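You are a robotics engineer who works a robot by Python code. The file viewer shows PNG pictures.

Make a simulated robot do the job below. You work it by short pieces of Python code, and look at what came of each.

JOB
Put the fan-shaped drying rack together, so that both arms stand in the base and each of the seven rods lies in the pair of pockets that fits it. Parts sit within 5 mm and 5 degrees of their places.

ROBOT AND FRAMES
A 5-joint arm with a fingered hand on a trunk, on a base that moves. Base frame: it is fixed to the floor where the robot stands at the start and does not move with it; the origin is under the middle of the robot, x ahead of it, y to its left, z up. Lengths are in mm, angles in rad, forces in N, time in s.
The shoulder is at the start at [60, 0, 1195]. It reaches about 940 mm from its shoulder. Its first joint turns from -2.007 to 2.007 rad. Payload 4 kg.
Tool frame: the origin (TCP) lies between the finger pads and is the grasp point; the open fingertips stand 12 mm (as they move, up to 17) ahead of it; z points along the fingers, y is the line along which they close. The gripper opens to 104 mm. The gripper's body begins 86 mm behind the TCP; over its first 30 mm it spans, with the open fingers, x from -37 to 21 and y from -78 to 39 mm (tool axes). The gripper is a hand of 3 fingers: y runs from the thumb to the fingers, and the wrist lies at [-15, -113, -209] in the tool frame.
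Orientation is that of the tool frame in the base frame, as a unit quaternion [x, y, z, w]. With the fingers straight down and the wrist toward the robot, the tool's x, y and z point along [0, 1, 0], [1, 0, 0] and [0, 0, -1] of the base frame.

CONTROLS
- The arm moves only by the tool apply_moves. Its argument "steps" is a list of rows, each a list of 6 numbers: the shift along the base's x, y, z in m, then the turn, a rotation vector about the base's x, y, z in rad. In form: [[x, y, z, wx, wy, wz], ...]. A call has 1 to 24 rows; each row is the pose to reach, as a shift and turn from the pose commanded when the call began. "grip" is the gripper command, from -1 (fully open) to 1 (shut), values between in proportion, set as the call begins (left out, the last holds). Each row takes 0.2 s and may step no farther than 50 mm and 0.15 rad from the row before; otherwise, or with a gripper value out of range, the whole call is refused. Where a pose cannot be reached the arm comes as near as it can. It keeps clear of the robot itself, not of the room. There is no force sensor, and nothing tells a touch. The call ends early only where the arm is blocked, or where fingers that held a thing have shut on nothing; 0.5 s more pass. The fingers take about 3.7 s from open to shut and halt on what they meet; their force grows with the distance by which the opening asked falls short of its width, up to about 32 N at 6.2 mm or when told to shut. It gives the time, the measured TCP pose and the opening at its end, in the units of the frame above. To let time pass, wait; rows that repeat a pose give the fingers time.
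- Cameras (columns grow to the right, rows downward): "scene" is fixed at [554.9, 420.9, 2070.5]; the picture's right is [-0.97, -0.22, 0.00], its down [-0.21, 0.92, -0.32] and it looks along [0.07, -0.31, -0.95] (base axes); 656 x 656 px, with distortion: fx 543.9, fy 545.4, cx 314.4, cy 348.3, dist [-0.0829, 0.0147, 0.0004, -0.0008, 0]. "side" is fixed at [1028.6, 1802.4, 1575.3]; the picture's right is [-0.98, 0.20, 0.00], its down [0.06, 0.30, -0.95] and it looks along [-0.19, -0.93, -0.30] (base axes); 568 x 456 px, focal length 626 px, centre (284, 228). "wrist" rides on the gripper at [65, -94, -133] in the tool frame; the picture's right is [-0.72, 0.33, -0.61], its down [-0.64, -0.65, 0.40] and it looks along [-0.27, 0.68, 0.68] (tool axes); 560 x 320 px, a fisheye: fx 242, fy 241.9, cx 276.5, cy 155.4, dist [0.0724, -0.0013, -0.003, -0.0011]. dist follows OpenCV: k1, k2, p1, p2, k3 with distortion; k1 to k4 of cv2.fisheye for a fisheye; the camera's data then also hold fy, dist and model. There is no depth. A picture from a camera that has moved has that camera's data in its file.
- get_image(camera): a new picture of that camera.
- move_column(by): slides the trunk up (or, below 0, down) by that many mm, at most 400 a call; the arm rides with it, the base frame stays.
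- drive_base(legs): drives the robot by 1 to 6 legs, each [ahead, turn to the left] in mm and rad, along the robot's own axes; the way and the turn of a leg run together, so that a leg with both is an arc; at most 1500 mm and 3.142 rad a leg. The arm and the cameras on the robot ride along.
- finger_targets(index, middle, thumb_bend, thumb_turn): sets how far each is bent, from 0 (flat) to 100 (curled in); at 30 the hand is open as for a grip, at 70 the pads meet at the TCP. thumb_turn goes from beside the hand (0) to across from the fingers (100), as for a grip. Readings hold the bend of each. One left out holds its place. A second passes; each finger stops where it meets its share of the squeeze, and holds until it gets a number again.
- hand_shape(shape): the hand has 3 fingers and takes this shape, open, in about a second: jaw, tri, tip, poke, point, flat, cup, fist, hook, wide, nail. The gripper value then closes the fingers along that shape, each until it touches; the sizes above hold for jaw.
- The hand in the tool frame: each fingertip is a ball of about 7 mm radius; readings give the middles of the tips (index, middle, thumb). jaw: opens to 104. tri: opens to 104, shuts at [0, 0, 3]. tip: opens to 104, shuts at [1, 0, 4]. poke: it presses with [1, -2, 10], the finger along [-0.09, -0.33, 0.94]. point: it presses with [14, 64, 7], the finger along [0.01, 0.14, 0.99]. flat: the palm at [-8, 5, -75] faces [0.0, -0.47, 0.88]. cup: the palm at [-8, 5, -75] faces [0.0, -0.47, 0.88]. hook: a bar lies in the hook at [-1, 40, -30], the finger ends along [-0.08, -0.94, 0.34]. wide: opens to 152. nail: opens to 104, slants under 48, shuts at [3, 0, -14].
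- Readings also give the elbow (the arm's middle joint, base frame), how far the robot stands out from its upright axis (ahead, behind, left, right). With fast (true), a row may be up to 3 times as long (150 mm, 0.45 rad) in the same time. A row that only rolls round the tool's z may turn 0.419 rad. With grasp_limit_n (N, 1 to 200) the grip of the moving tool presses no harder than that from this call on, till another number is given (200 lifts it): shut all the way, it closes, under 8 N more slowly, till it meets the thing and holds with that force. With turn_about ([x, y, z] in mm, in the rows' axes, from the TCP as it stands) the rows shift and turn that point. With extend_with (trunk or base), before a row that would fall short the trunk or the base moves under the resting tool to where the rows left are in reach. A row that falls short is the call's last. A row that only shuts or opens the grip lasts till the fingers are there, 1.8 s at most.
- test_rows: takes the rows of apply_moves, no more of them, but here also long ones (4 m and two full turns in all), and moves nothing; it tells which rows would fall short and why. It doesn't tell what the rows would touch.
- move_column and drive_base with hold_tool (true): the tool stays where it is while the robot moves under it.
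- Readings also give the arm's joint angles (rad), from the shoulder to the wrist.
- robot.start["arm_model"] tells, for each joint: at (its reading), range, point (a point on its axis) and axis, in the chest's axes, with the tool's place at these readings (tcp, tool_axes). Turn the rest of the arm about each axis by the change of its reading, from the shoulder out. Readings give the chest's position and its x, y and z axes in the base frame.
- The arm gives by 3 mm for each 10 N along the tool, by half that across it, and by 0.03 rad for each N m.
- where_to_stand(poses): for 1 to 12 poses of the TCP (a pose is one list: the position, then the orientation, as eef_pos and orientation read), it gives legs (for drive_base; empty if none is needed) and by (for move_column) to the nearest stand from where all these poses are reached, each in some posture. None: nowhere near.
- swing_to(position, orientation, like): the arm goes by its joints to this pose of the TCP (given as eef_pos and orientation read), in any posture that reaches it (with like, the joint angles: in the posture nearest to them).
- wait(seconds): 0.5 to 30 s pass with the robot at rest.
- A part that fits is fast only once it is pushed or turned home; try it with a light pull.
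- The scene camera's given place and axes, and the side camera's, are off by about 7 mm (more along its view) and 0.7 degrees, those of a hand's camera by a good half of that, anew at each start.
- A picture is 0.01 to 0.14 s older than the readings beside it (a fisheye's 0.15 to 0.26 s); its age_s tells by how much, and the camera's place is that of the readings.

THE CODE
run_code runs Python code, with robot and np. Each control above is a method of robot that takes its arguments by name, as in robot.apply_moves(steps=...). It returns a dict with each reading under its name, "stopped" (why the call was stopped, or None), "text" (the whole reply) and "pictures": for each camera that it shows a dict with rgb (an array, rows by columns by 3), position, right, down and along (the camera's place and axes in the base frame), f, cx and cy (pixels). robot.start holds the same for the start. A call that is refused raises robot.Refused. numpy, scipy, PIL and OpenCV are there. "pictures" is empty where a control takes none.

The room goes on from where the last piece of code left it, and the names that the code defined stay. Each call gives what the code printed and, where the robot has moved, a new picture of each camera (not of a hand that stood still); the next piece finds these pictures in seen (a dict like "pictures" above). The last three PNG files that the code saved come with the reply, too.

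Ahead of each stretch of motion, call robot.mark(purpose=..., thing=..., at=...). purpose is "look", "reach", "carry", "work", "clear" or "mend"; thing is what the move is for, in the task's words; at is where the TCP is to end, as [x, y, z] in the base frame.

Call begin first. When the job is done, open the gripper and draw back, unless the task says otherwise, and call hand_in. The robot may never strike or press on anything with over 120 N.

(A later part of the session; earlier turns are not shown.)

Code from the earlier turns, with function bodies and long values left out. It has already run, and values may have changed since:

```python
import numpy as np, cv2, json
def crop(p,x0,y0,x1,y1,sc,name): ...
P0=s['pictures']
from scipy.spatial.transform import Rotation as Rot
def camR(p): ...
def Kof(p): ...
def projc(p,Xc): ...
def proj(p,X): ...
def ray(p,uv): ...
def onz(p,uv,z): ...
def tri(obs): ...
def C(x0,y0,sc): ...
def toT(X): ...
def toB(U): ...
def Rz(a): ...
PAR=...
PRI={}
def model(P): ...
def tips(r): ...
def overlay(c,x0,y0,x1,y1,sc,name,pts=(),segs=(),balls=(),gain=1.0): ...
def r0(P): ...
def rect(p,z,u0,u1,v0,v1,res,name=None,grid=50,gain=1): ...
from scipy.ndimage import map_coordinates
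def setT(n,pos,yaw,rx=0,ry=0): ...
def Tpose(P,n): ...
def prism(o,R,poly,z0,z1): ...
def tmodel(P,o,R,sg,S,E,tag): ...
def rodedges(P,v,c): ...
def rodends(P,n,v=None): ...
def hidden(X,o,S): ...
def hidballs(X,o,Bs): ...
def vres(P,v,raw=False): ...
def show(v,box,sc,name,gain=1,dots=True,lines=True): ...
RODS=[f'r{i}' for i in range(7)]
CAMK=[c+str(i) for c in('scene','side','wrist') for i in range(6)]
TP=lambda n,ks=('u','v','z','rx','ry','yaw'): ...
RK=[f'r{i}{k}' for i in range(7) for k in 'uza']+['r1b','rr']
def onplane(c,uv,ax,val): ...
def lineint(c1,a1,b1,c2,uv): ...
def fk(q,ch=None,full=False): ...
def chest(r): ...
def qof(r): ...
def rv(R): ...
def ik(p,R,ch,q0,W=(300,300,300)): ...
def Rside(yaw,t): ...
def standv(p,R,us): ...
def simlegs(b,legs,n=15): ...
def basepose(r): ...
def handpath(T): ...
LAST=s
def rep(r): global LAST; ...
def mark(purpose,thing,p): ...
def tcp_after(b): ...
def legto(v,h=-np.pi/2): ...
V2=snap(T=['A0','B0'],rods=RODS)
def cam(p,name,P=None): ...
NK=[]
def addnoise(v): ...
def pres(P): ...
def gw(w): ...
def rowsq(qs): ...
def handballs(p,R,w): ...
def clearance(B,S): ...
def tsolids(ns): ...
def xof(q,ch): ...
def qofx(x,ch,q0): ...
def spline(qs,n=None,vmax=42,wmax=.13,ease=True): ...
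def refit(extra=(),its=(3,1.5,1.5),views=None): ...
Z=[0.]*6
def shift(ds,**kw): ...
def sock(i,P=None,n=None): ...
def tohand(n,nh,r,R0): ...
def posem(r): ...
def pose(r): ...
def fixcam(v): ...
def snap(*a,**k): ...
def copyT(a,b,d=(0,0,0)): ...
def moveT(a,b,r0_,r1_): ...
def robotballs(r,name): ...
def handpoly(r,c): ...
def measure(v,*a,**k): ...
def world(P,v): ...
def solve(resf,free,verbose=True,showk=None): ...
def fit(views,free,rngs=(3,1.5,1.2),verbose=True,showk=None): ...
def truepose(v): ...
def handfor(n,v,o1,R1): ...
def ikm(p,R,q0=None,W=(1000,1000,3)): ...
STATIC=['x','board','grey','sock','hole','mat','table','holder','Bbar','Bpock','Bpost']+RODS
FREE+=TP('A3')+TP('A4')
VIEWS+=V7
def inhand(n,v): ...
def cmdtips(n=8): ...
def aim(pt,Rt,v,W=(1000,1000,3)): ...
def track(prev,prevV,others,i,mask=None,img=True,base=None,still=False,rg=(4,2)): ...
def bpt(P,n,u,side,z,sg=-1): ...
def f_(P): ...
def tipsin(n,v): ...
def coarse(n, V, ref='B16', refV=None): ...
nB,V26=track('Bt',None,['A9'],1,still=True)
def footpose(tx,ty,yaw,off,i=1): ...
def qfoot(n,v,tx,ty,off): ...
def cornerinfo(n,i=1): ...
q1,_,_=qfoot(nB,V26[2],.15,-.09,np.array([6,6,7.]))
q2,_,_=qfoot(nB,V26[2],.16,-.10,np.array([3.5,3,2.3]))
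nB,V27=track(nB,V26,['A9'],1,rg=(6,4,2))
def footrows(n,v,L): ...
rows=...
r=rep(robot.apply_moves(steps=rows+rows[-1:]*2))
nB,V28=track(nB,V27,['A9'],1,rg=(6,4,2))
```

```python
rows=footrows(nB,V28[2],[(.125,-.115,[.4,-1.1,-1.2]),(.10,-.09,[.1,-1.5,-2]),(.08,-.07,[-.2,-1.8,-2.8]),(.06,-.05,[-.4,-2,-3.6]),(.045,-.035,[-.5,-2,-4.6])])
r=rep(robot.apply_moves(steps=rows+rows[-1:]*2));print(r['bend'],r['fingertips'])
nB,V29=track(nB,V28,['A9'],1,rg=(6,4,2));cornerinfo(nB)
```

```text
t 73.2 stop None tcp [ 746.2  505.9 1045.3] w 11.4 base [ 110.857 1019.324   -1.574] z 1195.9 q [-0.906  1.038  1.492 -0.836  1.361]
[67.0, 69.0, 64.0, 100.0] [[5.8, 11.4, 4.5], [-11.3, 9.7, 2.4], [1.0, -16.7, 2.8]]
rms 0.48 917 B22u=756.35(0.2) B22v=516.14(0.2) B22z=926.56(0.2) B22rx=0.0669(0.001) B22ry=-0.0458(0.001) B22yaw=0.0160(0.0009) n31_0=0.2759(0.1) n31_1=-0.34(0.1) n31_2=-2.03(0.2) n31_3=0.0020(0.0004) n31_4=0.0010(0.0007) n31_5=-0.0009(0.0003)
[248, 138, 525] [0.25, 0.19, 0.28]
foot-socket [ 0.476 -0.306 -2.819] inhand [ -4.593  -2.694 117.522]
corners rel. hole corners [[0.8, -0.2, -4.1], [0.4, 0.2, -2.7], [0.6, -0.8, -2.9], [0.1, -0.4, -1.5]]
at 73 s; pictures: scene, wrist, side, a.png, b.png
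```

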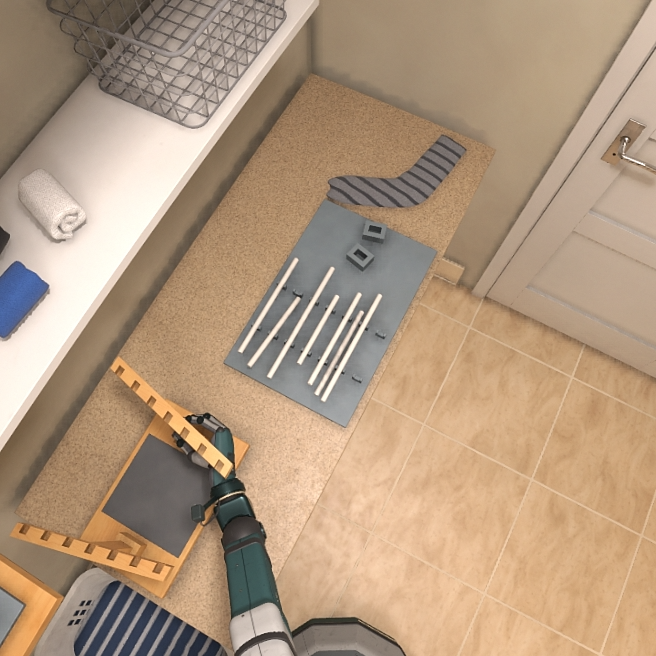

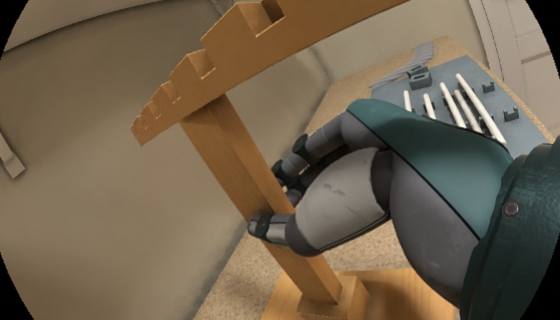

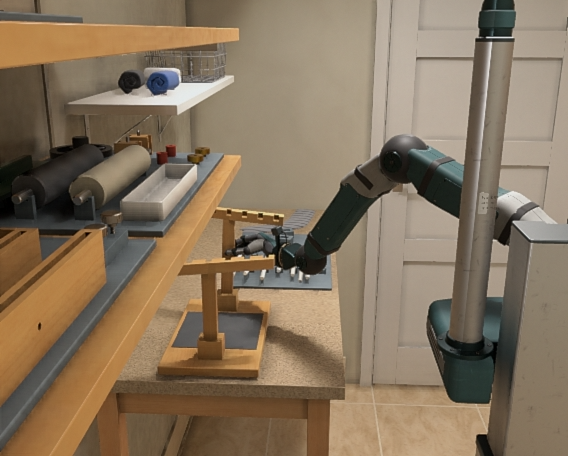

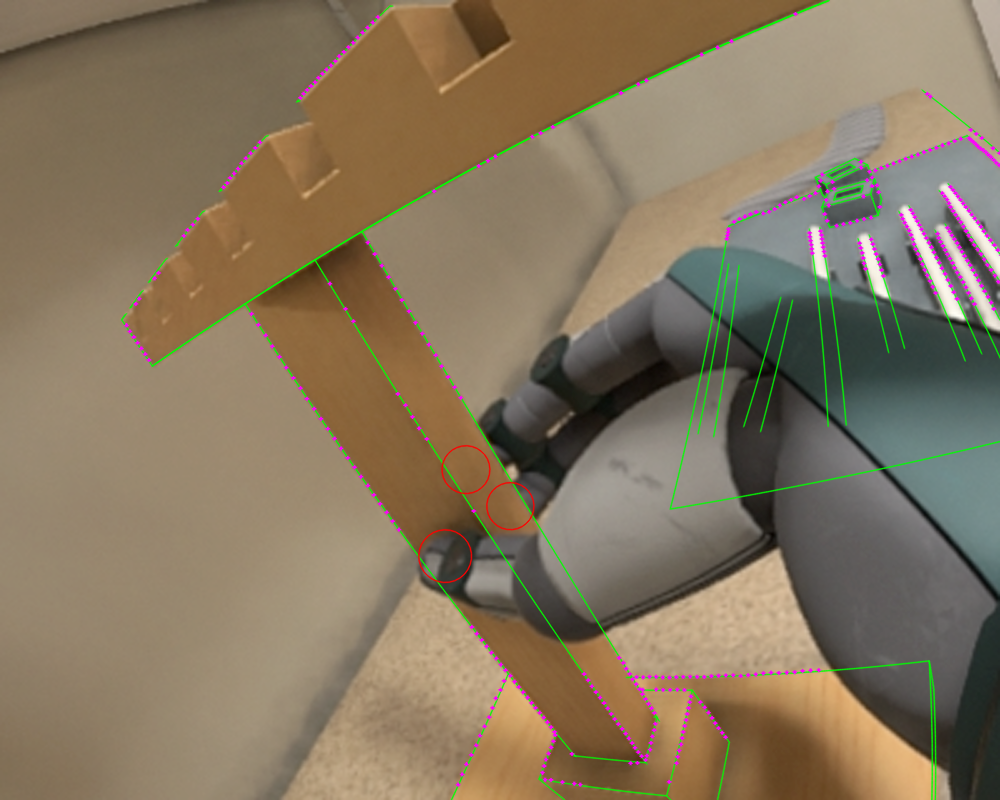

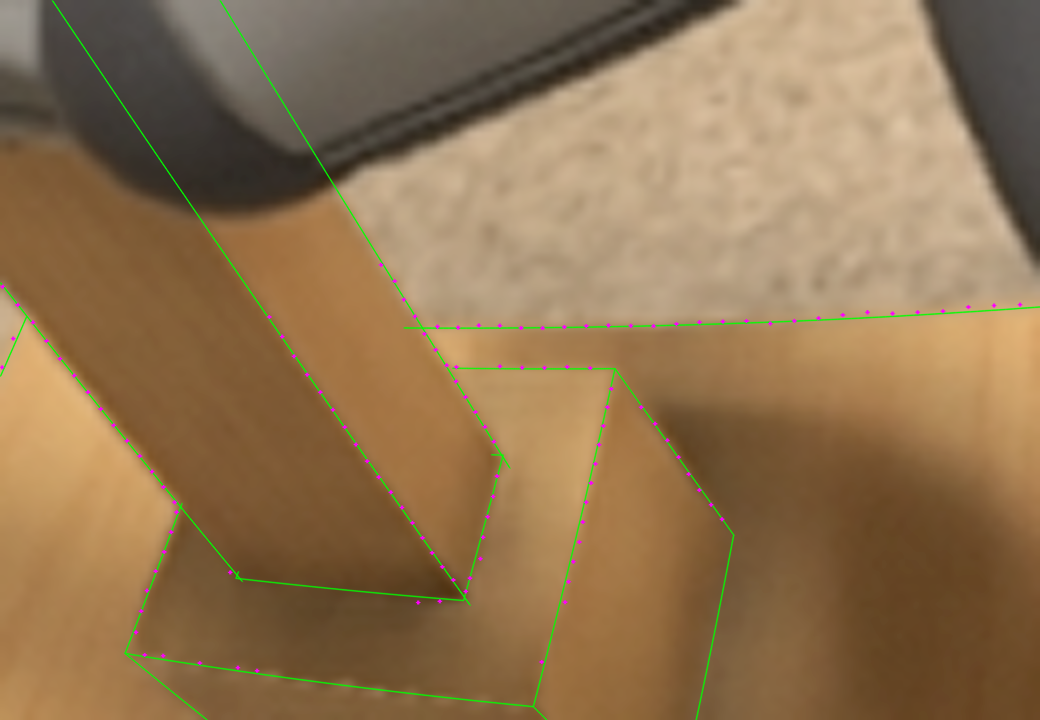

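```python
p1,R1=truepose(V29[2]);tg=sock(1)+[-4.4,-2.7,117.5];d=tg-p1;print(d)
mark('work','second arm',tg-[0,0,43])
L=[(.45,-4.5),(.85,-8),(1,-14),(1,-22),(1,-30),(1,-37),(1,-41),(1,-44),(1,-46)]
rows=rowsq([aim(np.r_[(p1+f*d)[:2],tg[2]+z],R1,V29[2])[0] for f,z in L])
r=rep(robot.apply_moves(steps=rows+rows[-1:]));print(r['bend'],r['fingertips'])
setT('Bt',sock(1)-[0,0,42],0.01)
nB,V30=track('Bt',None,['A9'],1,still=True,rg=(8,6,4,2))
```

```text
[5.042 8.217 3.577]
t 75.3 stop None tcp [ 750.   512.9 1003.9] w 11.5 base [ 110.438 1019.73    -1.574] z 1196.0 q [-0.916  1.138  1.44  -0.887  1.361]
[67.0, 68.0, 64.0, 100.0] [[6.9, 10.9, 3.9], [-11.3, 9.7, 2.4], [1.0, -16.7, 2.8]]
rms 0.54 1004 B23u=757.29(0.2) B23v=515.99(0.2) B23z=886.17(0.1) B23rx=0.0002(0.001) B23ry=-0.0126(0.0007) B23yaw=0.0185(0.0006) n32_0=0.47(0.1) n32_1=0.92(0.07) n32_2=-0.39(0.1) n32_3=0.0020(0.0003) n32_4=-0.0003(0.0006) n32_5=0.0007(0.0002)
[198, 166, 634] [0.23, 0.24, 0.34]
foot-socket [  1.417  -0.459 -43.209] inhand [ -5.386  -2.027 117.395]
at 75 s; pictures: scene, wrist, side, a.png, b.png
```

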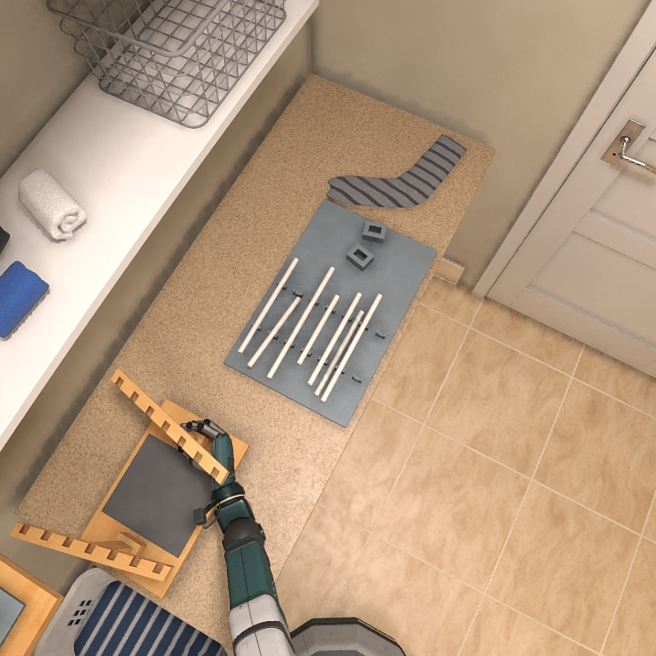

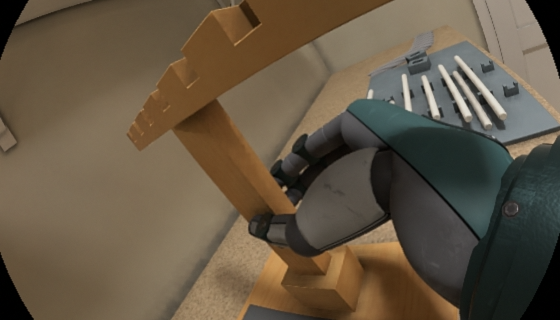

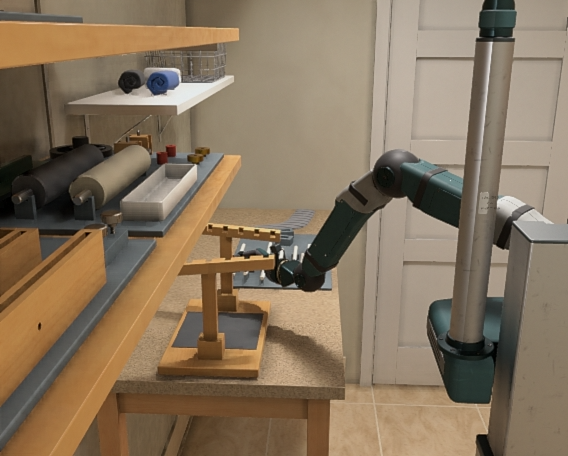

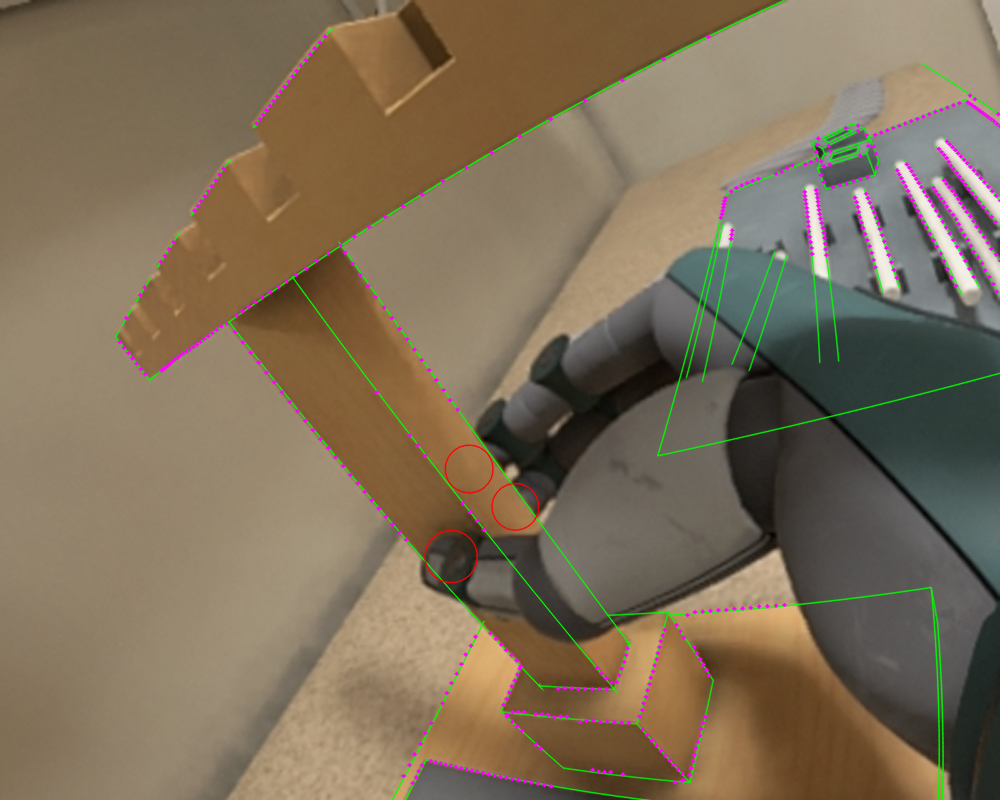

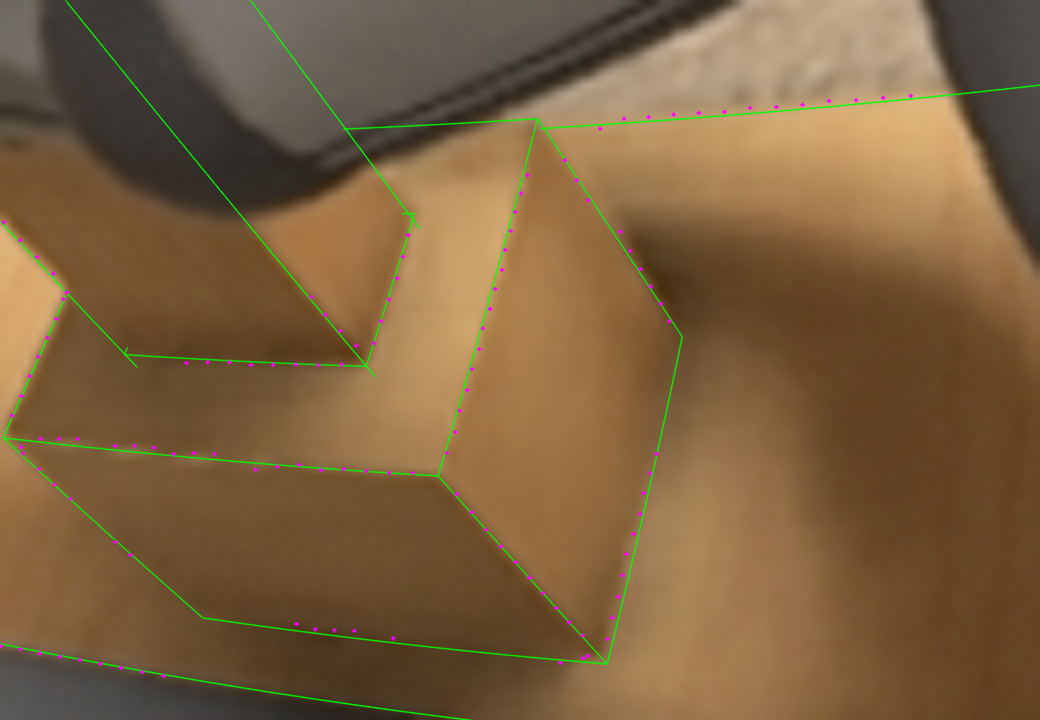

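```python
mark('clear','second arm',[560,700,1040])
r=shift([[0.5,0,2]])
r=rep(robot.apply_moves(steps=[Z],grip=gw(42)))
# rod ends from intensity profiles along each rod
def rodend_t(v,n,end,A=None,B=None,rng=9):
    c=cam(v['p'],v['n'])
    if A is None:A,B=rodends(PAR,n,v)
    d=(B-A)/np.linalg.norm(B-A);E=(A,B)[end];sg=(-1,1)[end];t=np.arange(-rng-3,rng+3,.2);q=proj(c,E+sg*np.outer(t,d))
    pr=map_coordinates(c['rgb'][...,2].astype(float),[q[:,1],q[:,0]],order=1);g=-(pr[10:]-pr[:-10]);tt=t[5:-5];k=np.argmax(g);w=np.maximum(g-.5*g[k],0)*(abs(tt-tt[k])<3)
    return (E+sg*d*(w*tt).sum()/w.sum()),g[k]
for n in RODS:
    o=[]
    for v in(VIEWS[0],V2[2]):
        a,b=rodend_t(v,n,0)[0],rodend_t(v,n,1)[0];o+=[a[1],b[1],(a[1]+b[1])/2,np.linalg.norm(b-a)]
    print(n,np.round(o,1))
    dv=(o[2]+o[6])/2-PAR[n+'v'];PAR[n+'v']+=dv;PAR[n+'u']+=dv*PAR[n+'a'];PAR[n+'z']+=dv*PAR[n+'b']
    print({k:round(PAR[n+k],4) for k in 'uvzab'})
cs=cam(P0['scene'],'scene');cd=cam(P0['side'],'side');cw=cam(P0['wrist'],'wrist');w0=C(380,0,6)
print(tri([(cd,(178,104)),(cw,w0(490,110))]),tri([(cd,(178,114)),(cw,w0(448,141))]),lineint(cs,(312,0),(0,438),cd,[(234,76),(178,104)]))
```

```text
t 75.8 stop None tcp [ 750.6  513.9 1003.9] w 11.5 base [ 110.515 1019.44    -1.574] z 1195.9 q [-0.918  1.136  1.442 -0.885  1.361]
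t 77.1 stop None tcp [ 751.4  515.5 1002.7] w 42.5 base [ 110.734 1019.395   -1.574] z 1195.9 q [-0.92   1.136  1.443 -0.883  1.361]
r0 [ 61.2 251.  156.1 189.8  61.6 252.6 157.1 191. ]
{'u': np.float64(639.0832), 'v': np.float64(156.573), 'z': np.float64(890.0957), 'a': 0.0002, 'b': 0}
r1 [103.6 312.8 208.2 211.3 104.7 313.7 209.2 211.1]
{'u': np.float64(726.0511), 'v': np.float64(208.7034), 'z': np.float64(890.3901), 'a': 0.0599, 'b': 0.1274}
r2 [ 63.8 294.1 178.9 230.3  64.7 295.  179.8 230.3]
{'u': np.float64(571.7794), 'v': np.float64(179.3775), 'z': np.float64(876.1424), 'a': 0.0035, 'b': 0}
r3 [ 31.1 281.3 156.2 250.2  31.8 283.  157.4 251.2]
{'u': np.float64(595.0415), 'v': np.float64(156.8262), 'z': np.float64(890.2153), 'a': 0.001, 'b': 0}
r4 [ 21.5 291.1 156.3 269.7  22.1 292.5 157.3 270.3]
{'u': np.float64(770.7722), 'v': np.float64(156.8032), 'z': np.float64(890.6076), 'a': 0.0008, 'b': 0}
r5 [ 10.7 302.1 156.4 291.3  11.4 303.5 157.4 292.1]
{'u': np.float64(551.2853), 'v': np.float64(156.9144), 'z': np.float64(889.3324), 'a': 0.0016, 'b': 0}
r6 [  1.5 312.5 157.  311.    2.5 313.5 158.  311. ]
{'u': np.float64(682.7377), 'v': np.float64(157.4709), 'z': np.float64(890.41), 'a': 0.0005, 'b': 0}
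(array([ 816.905,  707.232, 1429.165]), [0.8, 0.8]) (array([ 817.896,  707.048, 1408.817]), [0.6, 0.6]) [[ 828.053 -251.632 1421.42 ]
 [ 815.542  712.864 1430.596]]
at 77 s; pictures: scene, wrist, side
```

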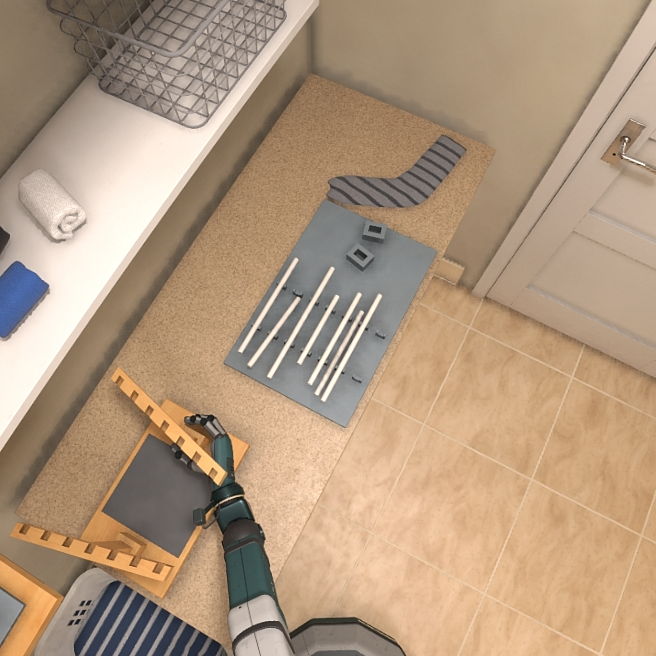

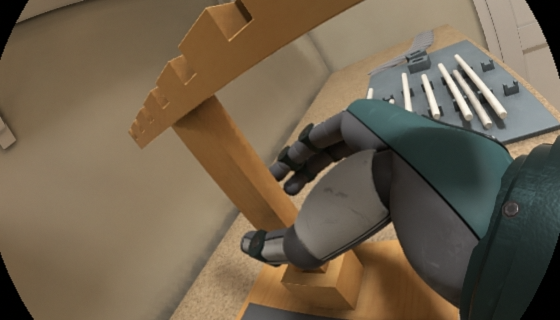

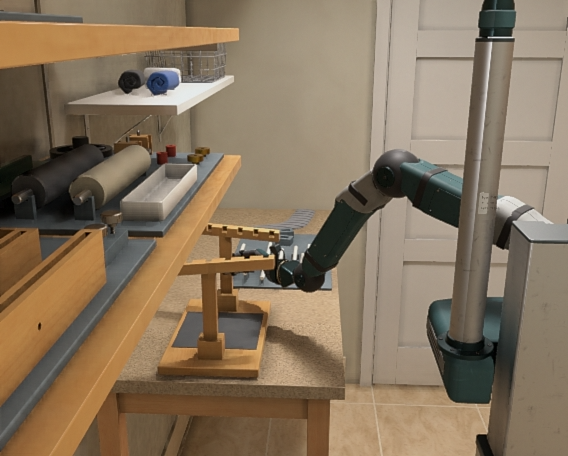

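```python
def Rdown(lean=0,yaw=0,tilt=0):
    return Rz(yaw)@Rot.from_rotvec([tilt,0,0]).as_matrix()@Rot.from_rotvec([0,-lean,0]).as_matrix()@np.array([[0,1,0],[1,0,0],[0,0,-1.]])
ch=chest(LAST);p,R=pose(LAST)
qd,e=ikm([535,ch[0][1]-46,975],Rdown(),[-1.57,.3,2.3,0,0]);print(qd,e)
q1,_=ikm(p+[-45,8,0],R);q2,_=ikm([590,600,1000],R)
q2=qofx(np.r_[590,600,1000,1.85,1.1],ch,q2)
Q=spline([q1,q2,qd]);SA=tsolids(['A9',nB]);print(len(Q))
for q in Q:
    a=fk(q,ch);B=handballs(*a,42);print(a[0].round(),clearance(B,SA).round(),min(b[0][2]-b[1] for b in B).round())
print([clearance(handballs(*fk(qd,(np.array([110,v,1195.]),Rz(-np.pi/2))),42),SA).min().round() for v in range(400,900,40)])
print(robot.test_rows(steps=rowsq(Q))['text'])
```

```text
[-1.571  0.346  2.433 -0.283 -0.   ] [ 0.     0.     0.    -0.     0.    -0.003]
20
[ 733.  518. 1003.] [160.  69.   9.  27.] 971.0
[ 699.  526. 1003.] [176.  59.  31.  38.] 971.0
[ 661.  542. 1002.] [193.  58.  68.  43.] 977.0
[ 625.  563. 1001.] [193.  72. 103.  47.] 986.0
[ 595.  590. 1000.] [192.  91. 136.  54.] 986.0
[583. 621. 999.] [184.  97. 157.  57.] 984.0
[573. 652. 998.] [179.  97. 179.  67.] 982.0
[565. 683. 996.] [179.  80. 202.  85.] 979.0
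[559. 712. 994.] [170.  66. 221. 107.] 977.0
[553. 741. 992.] [164.  61. 241. 131.] 975.0
[549. 769. 991.] [163.  60. 262. 152.] 974.0
[545. 796. 989.] [160.  68. 281. 175.] 972.0
[542. 823. 987.] [159.  85. 302. 197.] 971.0
[540. 849. 985.] [164. 102. 323. 220.] 969.0
[538. 874. 983.] [174. 120. 346. 244.] 968.0
[537. 900. 981.] [182. 141. 371. 270.] 967.0
[536. 924. 979.] [195. 164. 396. 297.] 966.0
[535. 949. 977.] [211. 187. 423. 319.] 965.0
[535. 966. 976.] [225. 205. 442. 332.] 964.0
[535. 973. 975.] [231. 212. 450. 337.] 963.0
[np.float64(169.0), np.float64(133.0), np.float64(98.0), np.float64(67.0), np.float64(46.0), np.float64(38.0), np.float64(38.0), np.float64(53.0), np.float64(47.0), np.float64(41.0), np.float64(44.0), np.float64(63.0), np.float64(91.0)]
every row is in reach
fingertips at the last pose, as now bent (base frame): [[797.0, 799.0, 970.0], [792.0, 783.0, 970.0], [740.0, 809.0, 971.0]]
at 77 s; pictures: scene, wrist, side
```

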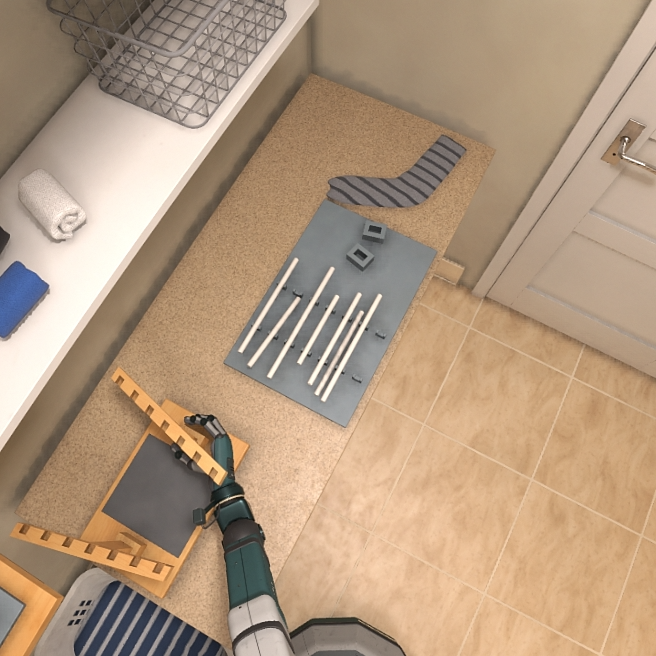

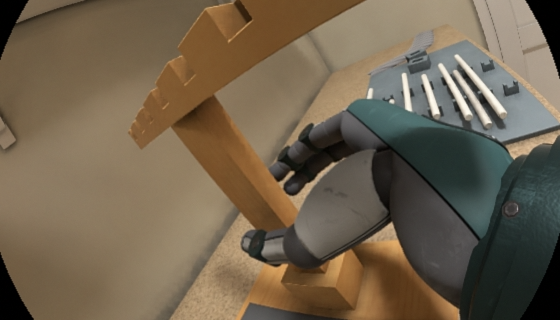

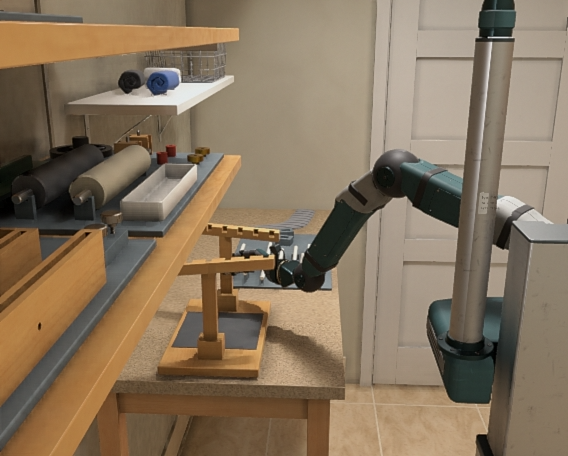

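```python
r=rep(robot.apply_moves(steps=rowsq(Q)))
assert r['stopped'] is None and abs(qof(r)-qd).max()<.03
mark('reach','longest rod',[PAR['r6u'],PAR['r6v'],PAR['r6z']+2])
r=rep(robot.drive_base(legs=[legto(203)]))
copyT('A9','AF');copyT(nB,'BF')
V31=snap(T=['AF','BF'],empty='AB',rods=RODS);nk=addnoise(V31[2])
for k in nk: PRI[k]=(0,.8 if int(k[-1])<3 else .002)
ST2=[t for t in STATIC if t[0]!='B']+['ohole']
for v in V31[:2]:v['skip']=ST2
V31[1]['mask']=[(0,0,202,252),(0,0,186,275),(0,0,212,236)]
fit(V31[:2],TP('AF')+TP('BF'),(2,1.5,1.2));fit([V31[2]],nk,(3,1.5,1.2))
show(V31[2],(0,0,400,320),2.5,'a.png');show(V31[0],(0,350,260,610),4,'b.png')
```

```text
t 81.8 stop None tcp [534.5 971.6 974.6] w 42.5 base [ 110.831 1019.421   -1.574] z 1195.9 q [-1.567  0.346  2.435 -0.286 -0.002]
t 86.2 stop None tcp [529.3 155.1 974.1] w 42.5 base [105.519 204.685  -1.58 ] z 1194.4 q [-1.569  0.344  2.436 -0.288  0.002]
rms 0.37 365 AFu=755.63(0.2) AFv=766.33(0.4) AFz=886.58(0.1) AFrx=-0.0006(0.002) AFry=-0.0017(0.001) AFyaw=0.0109(0.001) BFu=756.58(0.3) BFv=516.16(0.6) BFz=886.20(0.2) BFrx=0.0017(0.003) BFry=-0.0019(0.002) BFyaw=0.0017(0.0009)
[197, 168] [0.15, 0.19]
rms 0.56 727 n33_0=-0.53(0.07) n33_1=1.21(0.2) n33_2=-0.38(0.1) n33_3=0.0016(0.0005) n33_4=-0.0001(0.0007) n33_5=-0.0011(0.0004)
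[721] [0.35]
at 86 s; pictures: scene, wrist, side, a.png, b.png
```

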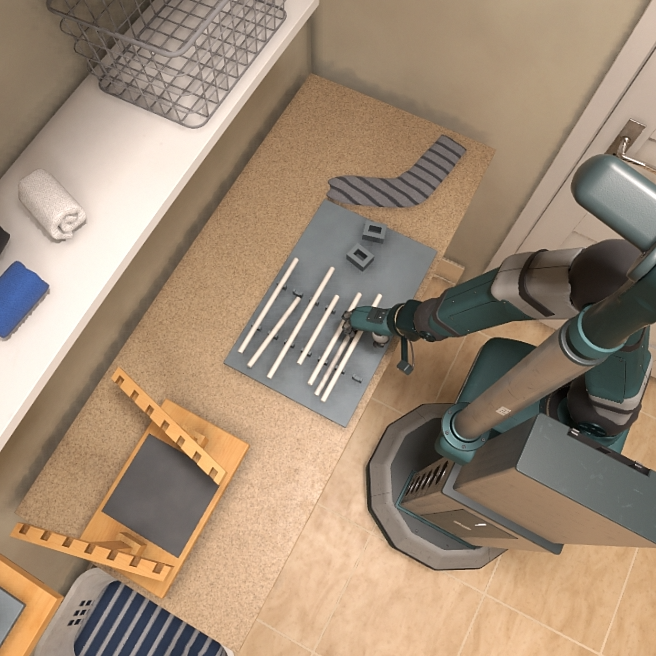

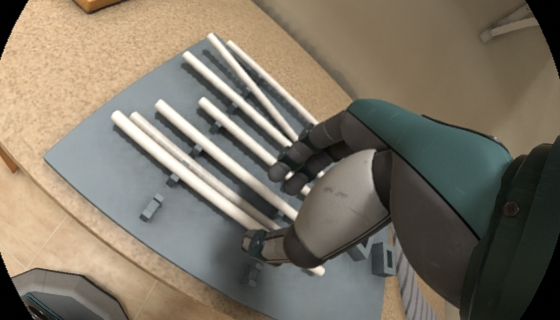

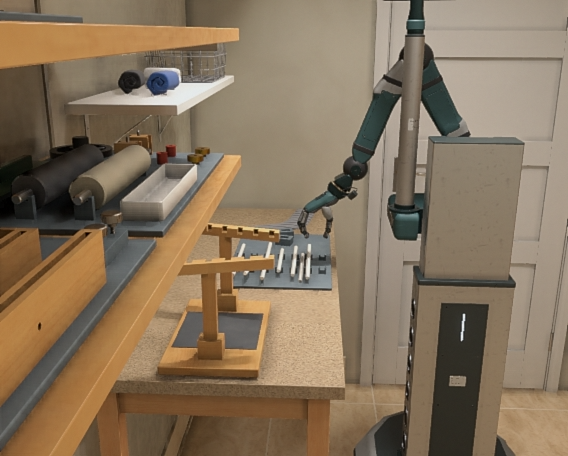

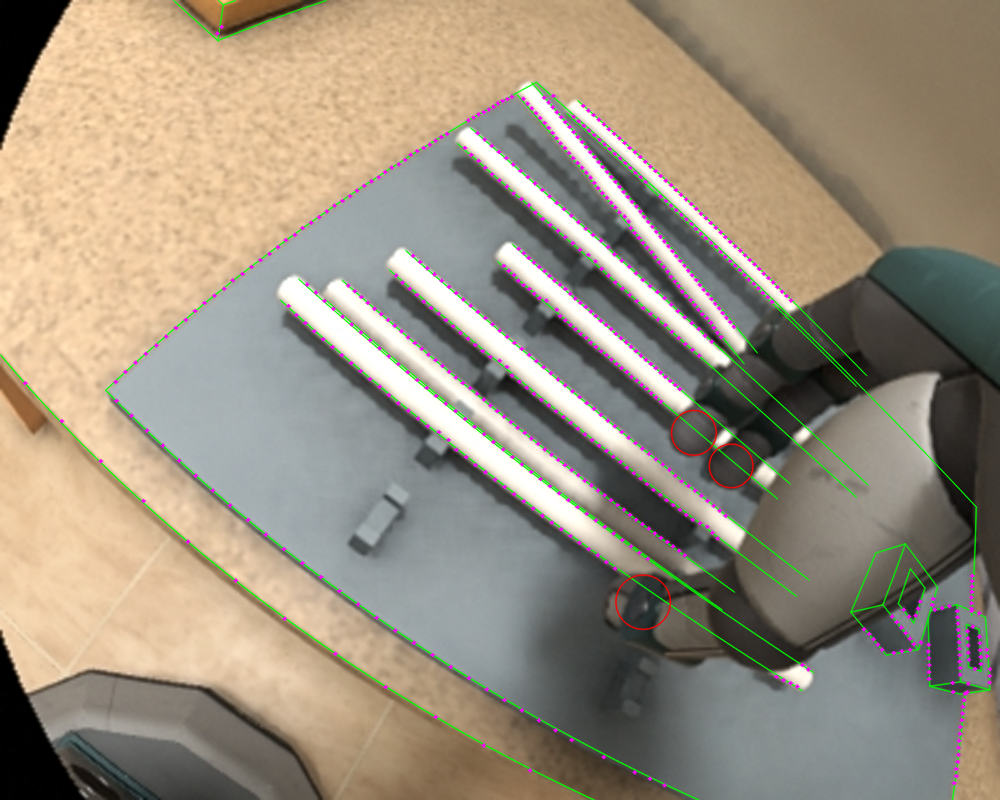

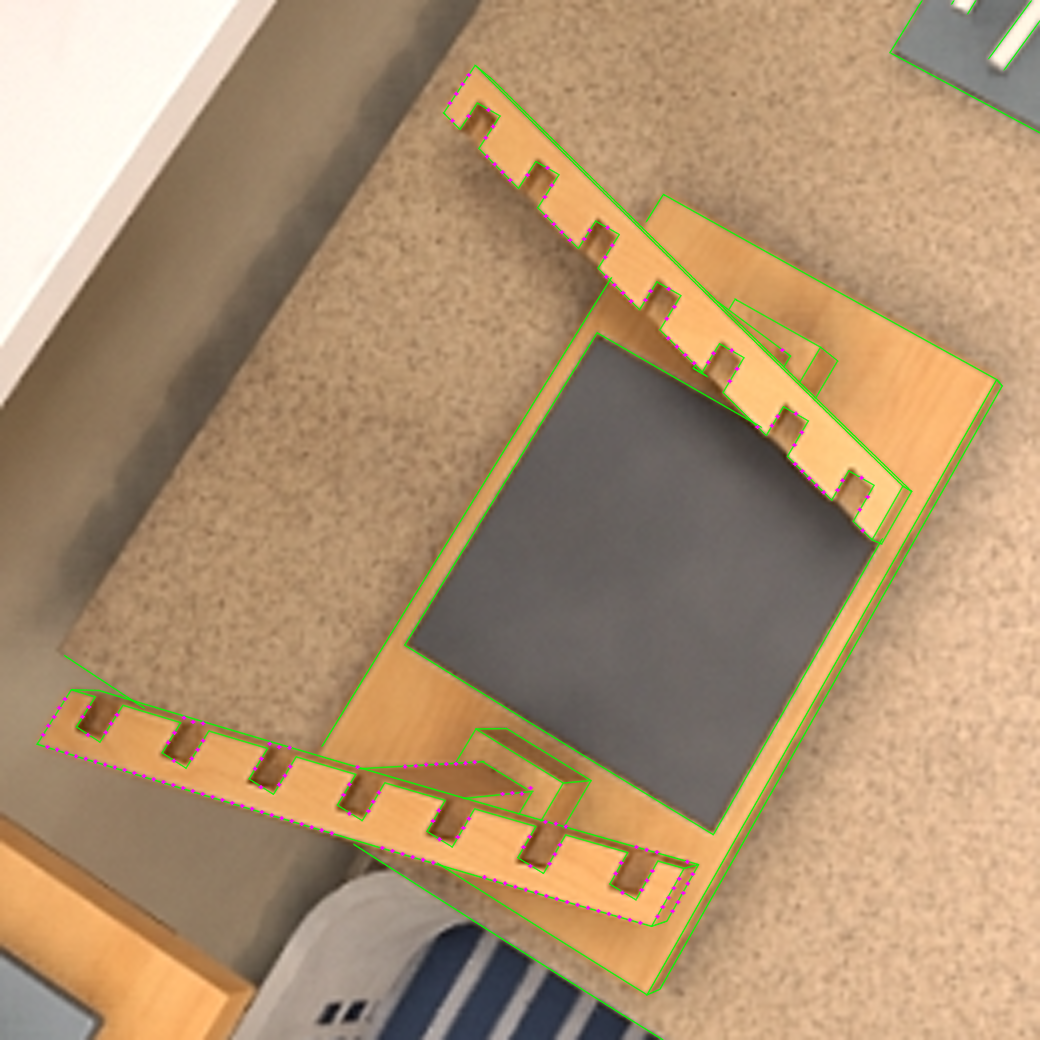

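```python
VIEWS.append(V31[2]);V31[2]['skip']=['x','table']
fit(VIEWS,FREE+NK,(1.2,),showk=RK+CAMK+NK[-6:]+'bu bv byaw sz sv mz H kp kW ke'.split())
fit(V31[:2],TP('AF')+TP('BF'),(1.5,1.2))
def rodc(n): return np.array([PAR[n+k] for k in 'uvz'])
LEFT=list(RODS);DONE=[]
def wristcheck(n,img=True):
    V=snap(T=['AF','BF'],empty='AB',rods=list(LEFT));nk=addnoise(V[2]);del NK[-6:];V[2]['skip']=['x','table']
    for k in nk: PRI[k]=(0,1 if int(k[-1])<3 else .003)
    fit([V[2]],nk,(3,1.5,1.2));p,R=truepose(V[2]);A,B=rodends(PAR,n);d=R.T@(B-A)/np.linalg.norm(B-A)
    print('rod in tool',R.T@(rodc(n)-p),d)
    if img:show(V[2],(0,0,400,320),2.5,'a.png')
    return V,R.T@(rodc(n)-p)
def reachrod(n,w=26,R=None,dz=2.,W=(1000,1000,3)):
    R=Rdown() if R is None else R;g=rodc(n)-R@[-1,-.5,dz];qg,e=ikm(g,R,W=W);p=pose(LAST)[0];print('target',g,qg,e)
    q1,_=ikm(g+[0,0,22],R,qg,W=W);q0,_=ikm(g+(p-g)*[.25,.25,0]+[0,0,max(55,(p-g)[2]*.45)],R,qg,W=W)
    Q=list(spline([q0,q1],vmax=44))+[ikm(g+[0,0,z],R,qg,W=W)[0] for z in(11,4,0,0)]
    return rep(robot.apply_moves(steps=rowsq(Q),grip=gw(w)))
r=reachrod('r6');V32,off=wristcheck('r6');print(r['fingertips'])
```

```text
rms 0.44 8302 scene0=2.34(0.7) scene1=-8.18(0.8) scene2=4.64(0.7) scene3=0.0032(0.0006) scene4=0.0112(0.0006) scene5=0.0026(0.0005) side0=0.90(1) side1=-1.77(0.8) side2=3.64(1) side3=-0.0024(0.0004) side4=-0.0013(0.0005) side5=0.0027(0.0007) wrist0=0.71(0.3) wrist1=-0.1811(0.3) wrist2=4.57(0.5) wrist3=-0.0018(0.0005) wrist4=0.0088(0.0005) wrist5=-0.0006(0.0005) bu=756.30(0.4) bv=641.11(0.5) byaw=0.0015(0.0006) sv=125.13(0.09) sz=928.92(0.5) mz=867.44(0.4) H=222.33(0.3) kW=6.51(0.04) kp=40.01(0.03) ke=2.69(0.1) r0u=639.56(0.4) r0z=889.40(0.5) r0a=0.0011(0.001) r1u=726.97(0.4) r1z=889.16(0.5) r1a=0.0560(0.003) r2u=572.19(0.4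) r2z=875.58(0.5) r2a=0.0033(0.001) r3u=595.52(0.4) r3z=889.31(0.5) r3a=0.0017(0.001) r4u=771.36(0.4) r4z=889.96(0.5) r4a=0.0011(0.001) r5u=551.68(0.3) r5z=888.75(0.5) r5a=0.0020(0.0008) r6u=683.25(0.4) r6z=889.72(0.5) r6a=0.0010(0.0009) r1b=0.1373(0.004) rr=5.37(0.02) n33_0=-0.39(0.4) n33_1=0.76(0.4) n33_2=-0.2796(0.4) n33_3=0.0009(0.0009) n33_4=0.0007(0.001) n33_5=-0.0010(0.0008)
[1600, 625, 361, 88, 1103, 377, 302, 197, 61, 444, 124, 125, 518, 125, 94, 627, 366, 283, 709] [0.23, 0.25, 0.22, 0.31, 0.23, 0.26, 0.26, 0.19, 0.32, 0.35, 0.19, 0.24, 0.29, 0.15, 0.19, 0.25, 0.3, 0.27, 0.31]
rms 0.36 364 AFu=756.31(0.2) AFv=766.02(0.4) AFz=886.16(0.1) AFrx=-0.0002(0.002) AFry=-0.0017(0.001) AFyaw=0.0099(0.001) BFu=757.14(0.3) BFv=515.61(0.6) BFz=885.77(0.2) BFrx=0.0004(0.003) BFry=-0.0017(0.002) BFyaw=0.0026(0.001)
[197, 167] [0.14, 0.17]
target [683.752 158.471 891.72 ] [-1.578  0.813  1.861 -0.178  0.   ] [ 0.     0.    -0.    -0.     0.    -0.003]
t 88.2 stop None tcp [684.2 158.5 891.7] w 25.1 base [105.693 204.421  -1.58 ] z 1194.4 q [-1.578  0.813  1.859 -0.175  0.002]
rms 0.77 367 n34_0=0.0454(0.05) n34_1=-0.2613(0.3) n34_2=2.30(0.09) n34_3=0.0023(0.0008) n34_4=-0.0012(0.001) n34_5=0.0053(0.0006)
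[361] [0.5]
rod in tool [-0.749 -1.039  4.276] [1.    0.003 0.004]
[[6.1, 19.7, 4.0], [-11.3, 20.5, 3.8], [0.1, -20.2, 3.3]]
at 88 s; pictures: scene, wrist, side, a.png
```

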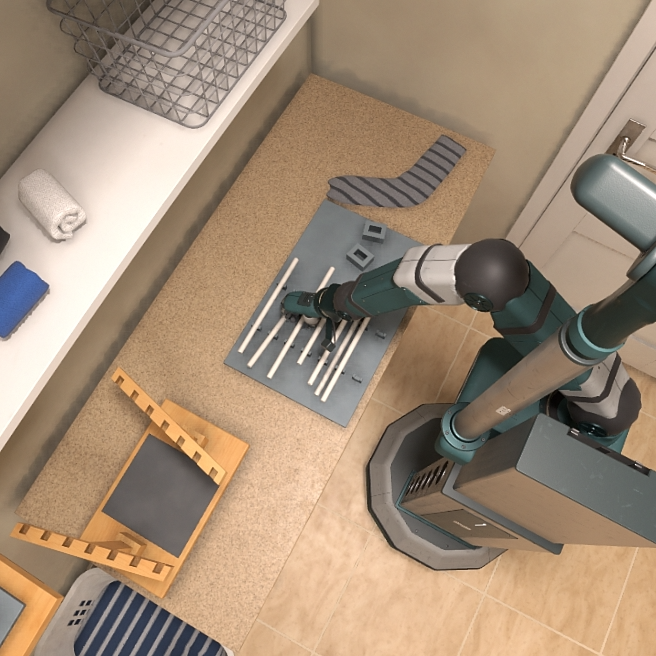

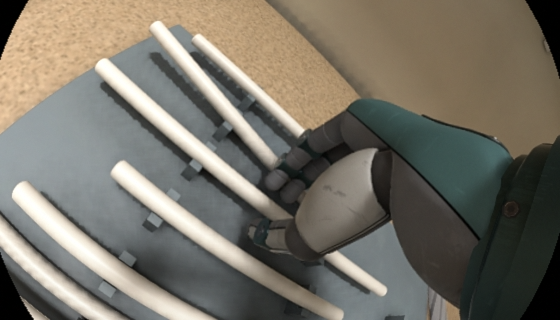

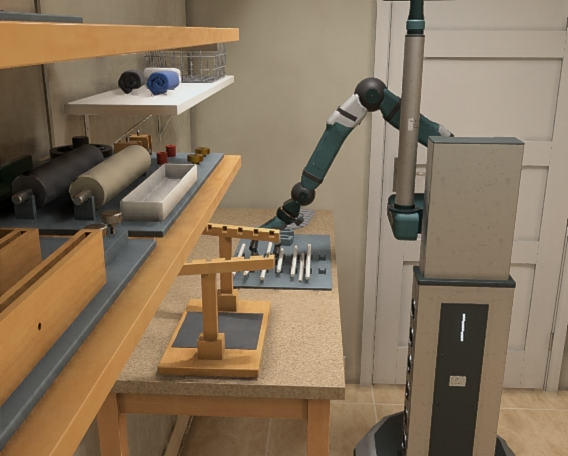

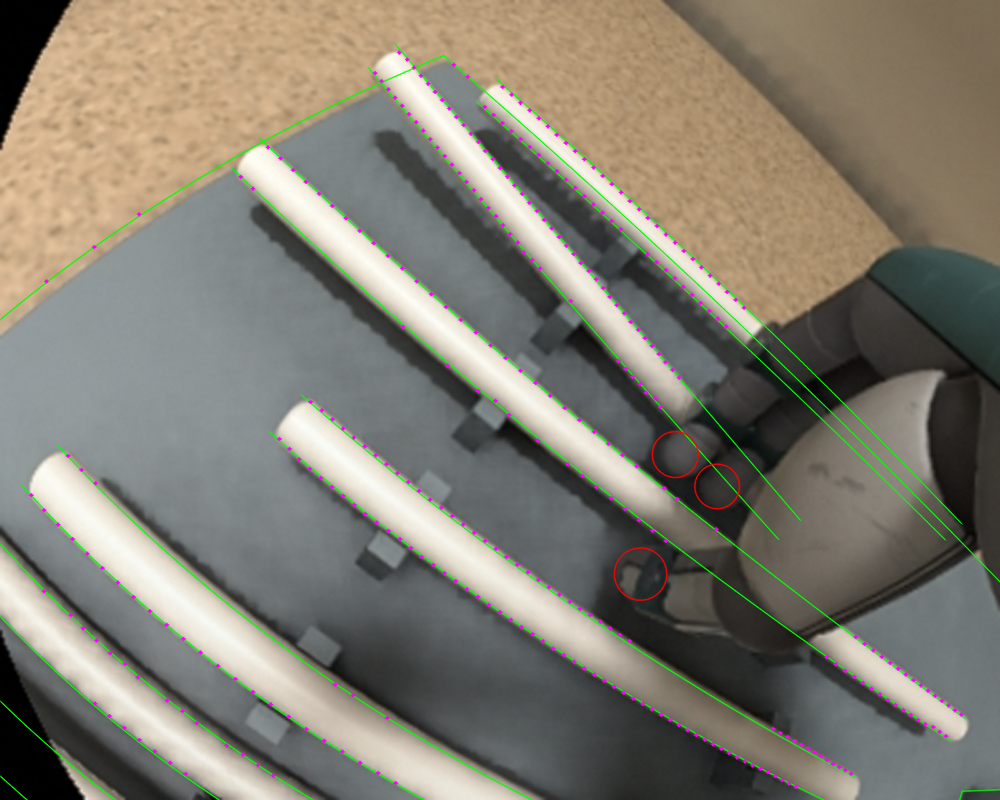

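```python
PAR['rr']=5.0;PAR['rb']=.2;PRI['rr']=(5,.3);PRI['rb']=(.2,.2);FREE.append('rb')
def rodedges(P,v,c):
    E=[]
    for n in v.get('rods',()):
        A,B=rodends(P,n,v);d=(B-A)/np.linalg.norm(B-A);w=A-c['position'];w-=d*(w@d);w/=np.linalg.norm(w);e=np.cross(d,w)
        ra,rb=[P['rr']+P['rb']*np.linalg.norm(X-c['position'])/c['f'] for X in(A,B)]
        E+=[(A+e*ra,B+e*rb,n),(A-e*ra,B-e*rb,n)]
    if v.get('ends'):
      for n in v.get('rods',()):
        A,B=rodends(P,n,v);d=(B-A)/np.linalg.norm(B-A);w=A-c['position'];w-=d*(w@d);w/=np.linalg.norm(w);e=np.cross(d,w)
        for X,sg in((A,-1),(B,1)):
            s_=1 if sg*d@(c['position']-X)>0 else -1;L=np.linalg.norm(X-c['position']);sn=abs((X-c['position'])@w)/L
            M=X+s_*w*P['rr']*.93+sg*d*P['rb']*L/c['f']/sn;E.append((M-3*e,M+3*e,n))
    return E
V32[2]['ends']=True;V31[2]['ends']=True
nk=[f'n34_{i}' for i in range(6)];NK+=nk
for k in nk:PAR[k]=0.
for i in range(7):PRI[f'r{i}v']=(PAR[f'r{i}v'],.7);FREE.append(f'r{i}v')
fit([V32[2]],nk+['rr'],(3,2,1.2))
VIEWS.append(V32[2])
fit(VIEWS,FREE+NK,(1.5,1.2),showk=RK+['rb']+[f'r{i}v' for i in range(7)]+CAMK+NK[-12:]+'bu bv byaw sz sv mz H kp kW ke'.split())
fit(V31[:2],TP('AF')+TP('BF'),(1.5,1.2))
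p,R=truepose(V32[2]);print(R.T@(rodc('r6')-p));show(V32[2],(0,0,400,320),2.5,'a.png')
```

```text
rms 0.54 411 n34_0=-0.69(0.04) n34_1=1.56(0.09) n34_2=3.73(0.07) n34_3=0.0035(0.0007) n34_4=-0.0026(0.0008) n34_5=0.0032(0.0005) rr=5.70(0.02)
[404] [0.28]
rms 0.44 8704 scene0=2.31(0.7) scene1=-8.13(0.8) scene2=4.76(0.6) scene3=0.0029(0.0006) scene4=0.0111(0.0006) scene5=0.0027(0.0005) side0=1.28(1) side1=-1.61(0.8) side2=3.94(1) side3=-0.0024(0.0004) side4=-0.0010(0.0005) side5=0.0027(0.0007) wrist0=1.00(0.3) wrist1=-0.2796(0.3) wrist2=5.11(0.4) wrist3=-0.0017(0.0005) wrist4=0.0090(0.0005) wrist5=-0.0005(0.0005) bu=756.36(0.4) bv=640.68(0.3) byaw=0.0016(0.0006) sv=125.16(0.09) sz=928.55(0.4) mz=867.01(0.4) H=222.38(0.3) kW=6.51(0.04) kp=40.01(0.03) ke=2.77(0.1) r0u=639.70(0.3) r0z=888.94(0.5) r0a=0.0018(0.0009) r1u=727.33(0.4) r1z=888.31(0.5) r1a=0.0579(0.003) r2u=572.37(0.3) r2z=874.52(0.5) r2a=0.0027(0.001) r3u=595.71(0.3) r3z=888.75(0.4) r3a=0.0014(0.0008) r4u=771.75(0.4) r4z=889.07(0.5) r4a=0.0011(0.001) r5u=551.84(0.3) r5z=888.19(0.4) r5a=0.0020(0.0008) r6u=683.56(0.3) r6z=888.91(0.4) r6a=0.0011(0.0008) r1b=0.1346(0.003) rr=5.99(0.03) rb=-0.2590(0.02) r0v=157.25(0.3) r1v=208.38(0.3) r2v=179.65(0.3) r3v=157.01(0.3) r4v=157.29(0.3) r5v=157.74(0.3) r6v=156.94(0.3) n33_0=-0.70(0.3) n33_1=-0.1043(0.4) n33_2=-0.1957(0.3) n33_3=0.0020(0.0009) n33_4=0.0025(0.001) n33_5=-0.0001(0.0008) n34_0=-1.04(0.3) n34_1=1.94(0.3) n34_2=3.35(0.3) n34_3=0.0013(0.001) n34_4=-0.0006(0.001) n34_5=0.0020(0.0008)
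[1599, 627, 361, 88, 1069, 375, 296, 196, 61, 438, 124, 126, 525, 126, 96, 633, 362, 280, 718, 417] [0.23, 0.26, 0.22, 0.31, 0.23, 0.26, 0.27, 0.19, 0.33, 0.34, 0.16, 0.24, 0.34, 0.17, 0.21, 0.26, 0.28, 0.22, 0.32, 0.27]
rms 0.38 366 AFu=756.32(0.2) AFv=765.62(0.4) AFz=885.85(0.1) AFrx=-0.0002(0.002) AFry=-0.0017(0.001) AFyaw=0.0102(0.001) BFu=757.22(0.3) BFv=515.14(0.6) BFz=885.47(0.2) BFrx=-0.0005(0.003) BFry=-0.0016(0.002) BFyaw=0.0025(0.001)
[198, 168] [0.14, 0.2]
[-3.482  0.371  6.136]
at 88 s; pictures: a.png
```

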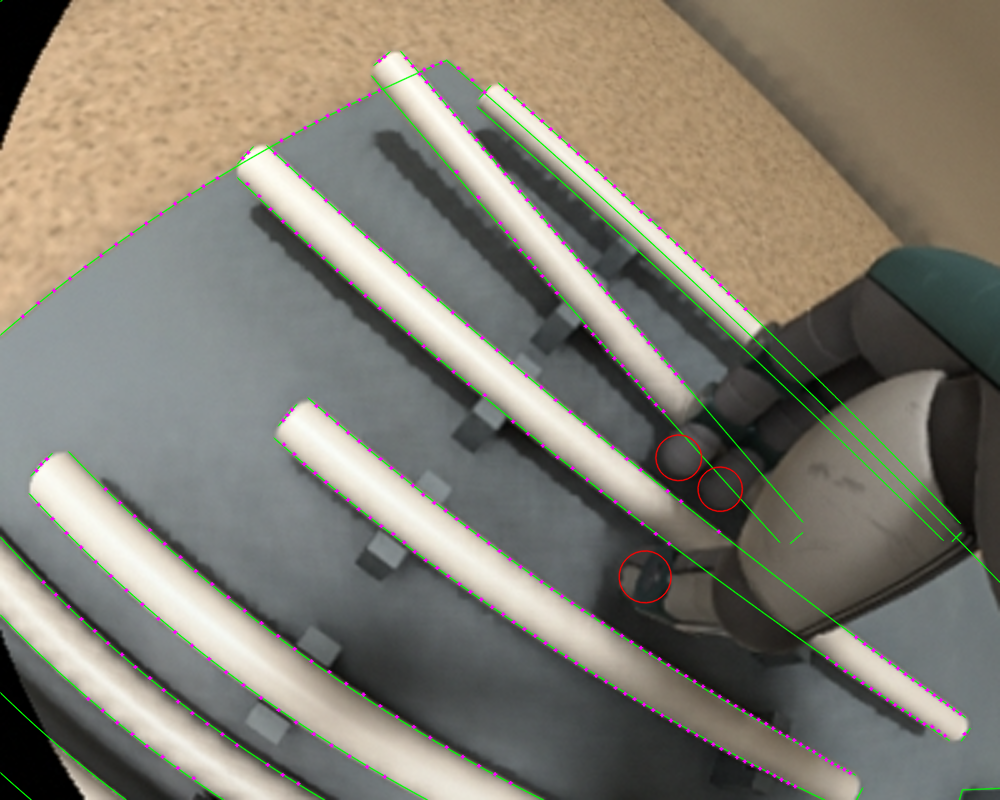

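```python
for i in range(3):PRI[f'n34_{i}']=(0,4)
r=shift([[0,0,-1]],grip=1,grasp_limit_n=8)
if r['width']>14: r=rep(robot.apply_moves(steps=[Z]*3))
print(r['bend'],r['fingertips'])
V33,off=wristcheck('r6')
```

```text
t 89.6 stop None tcp [683.  158.4 889.6] w 9.9 base [105.571 204.492  -1.58 ] z 1194.4 q [-1.578  0.817  1.862 -0.183  0.   ]
[67.0, 66.0, 67.0, 100.0] [[6.4, 12.8, 3.2], [-10.2, 14.1, 3.9], [0.6, -10.0, 2.5]]
rms 0.6 363 n35_0=0.0131(0.04) n35_1=0.95(0.1) n35_2=0.76(0.08) n35_3=0.0018(0.0008) n35_4=-0.0013(0.0008) n35_5=0.0018(0.0006)
[357] [0.38]
rod in tool [-2.432  0.6    1.45 ] [1.    0.001 0.002]
at 90 s; pictures: scene, wrist, side, a.png
```

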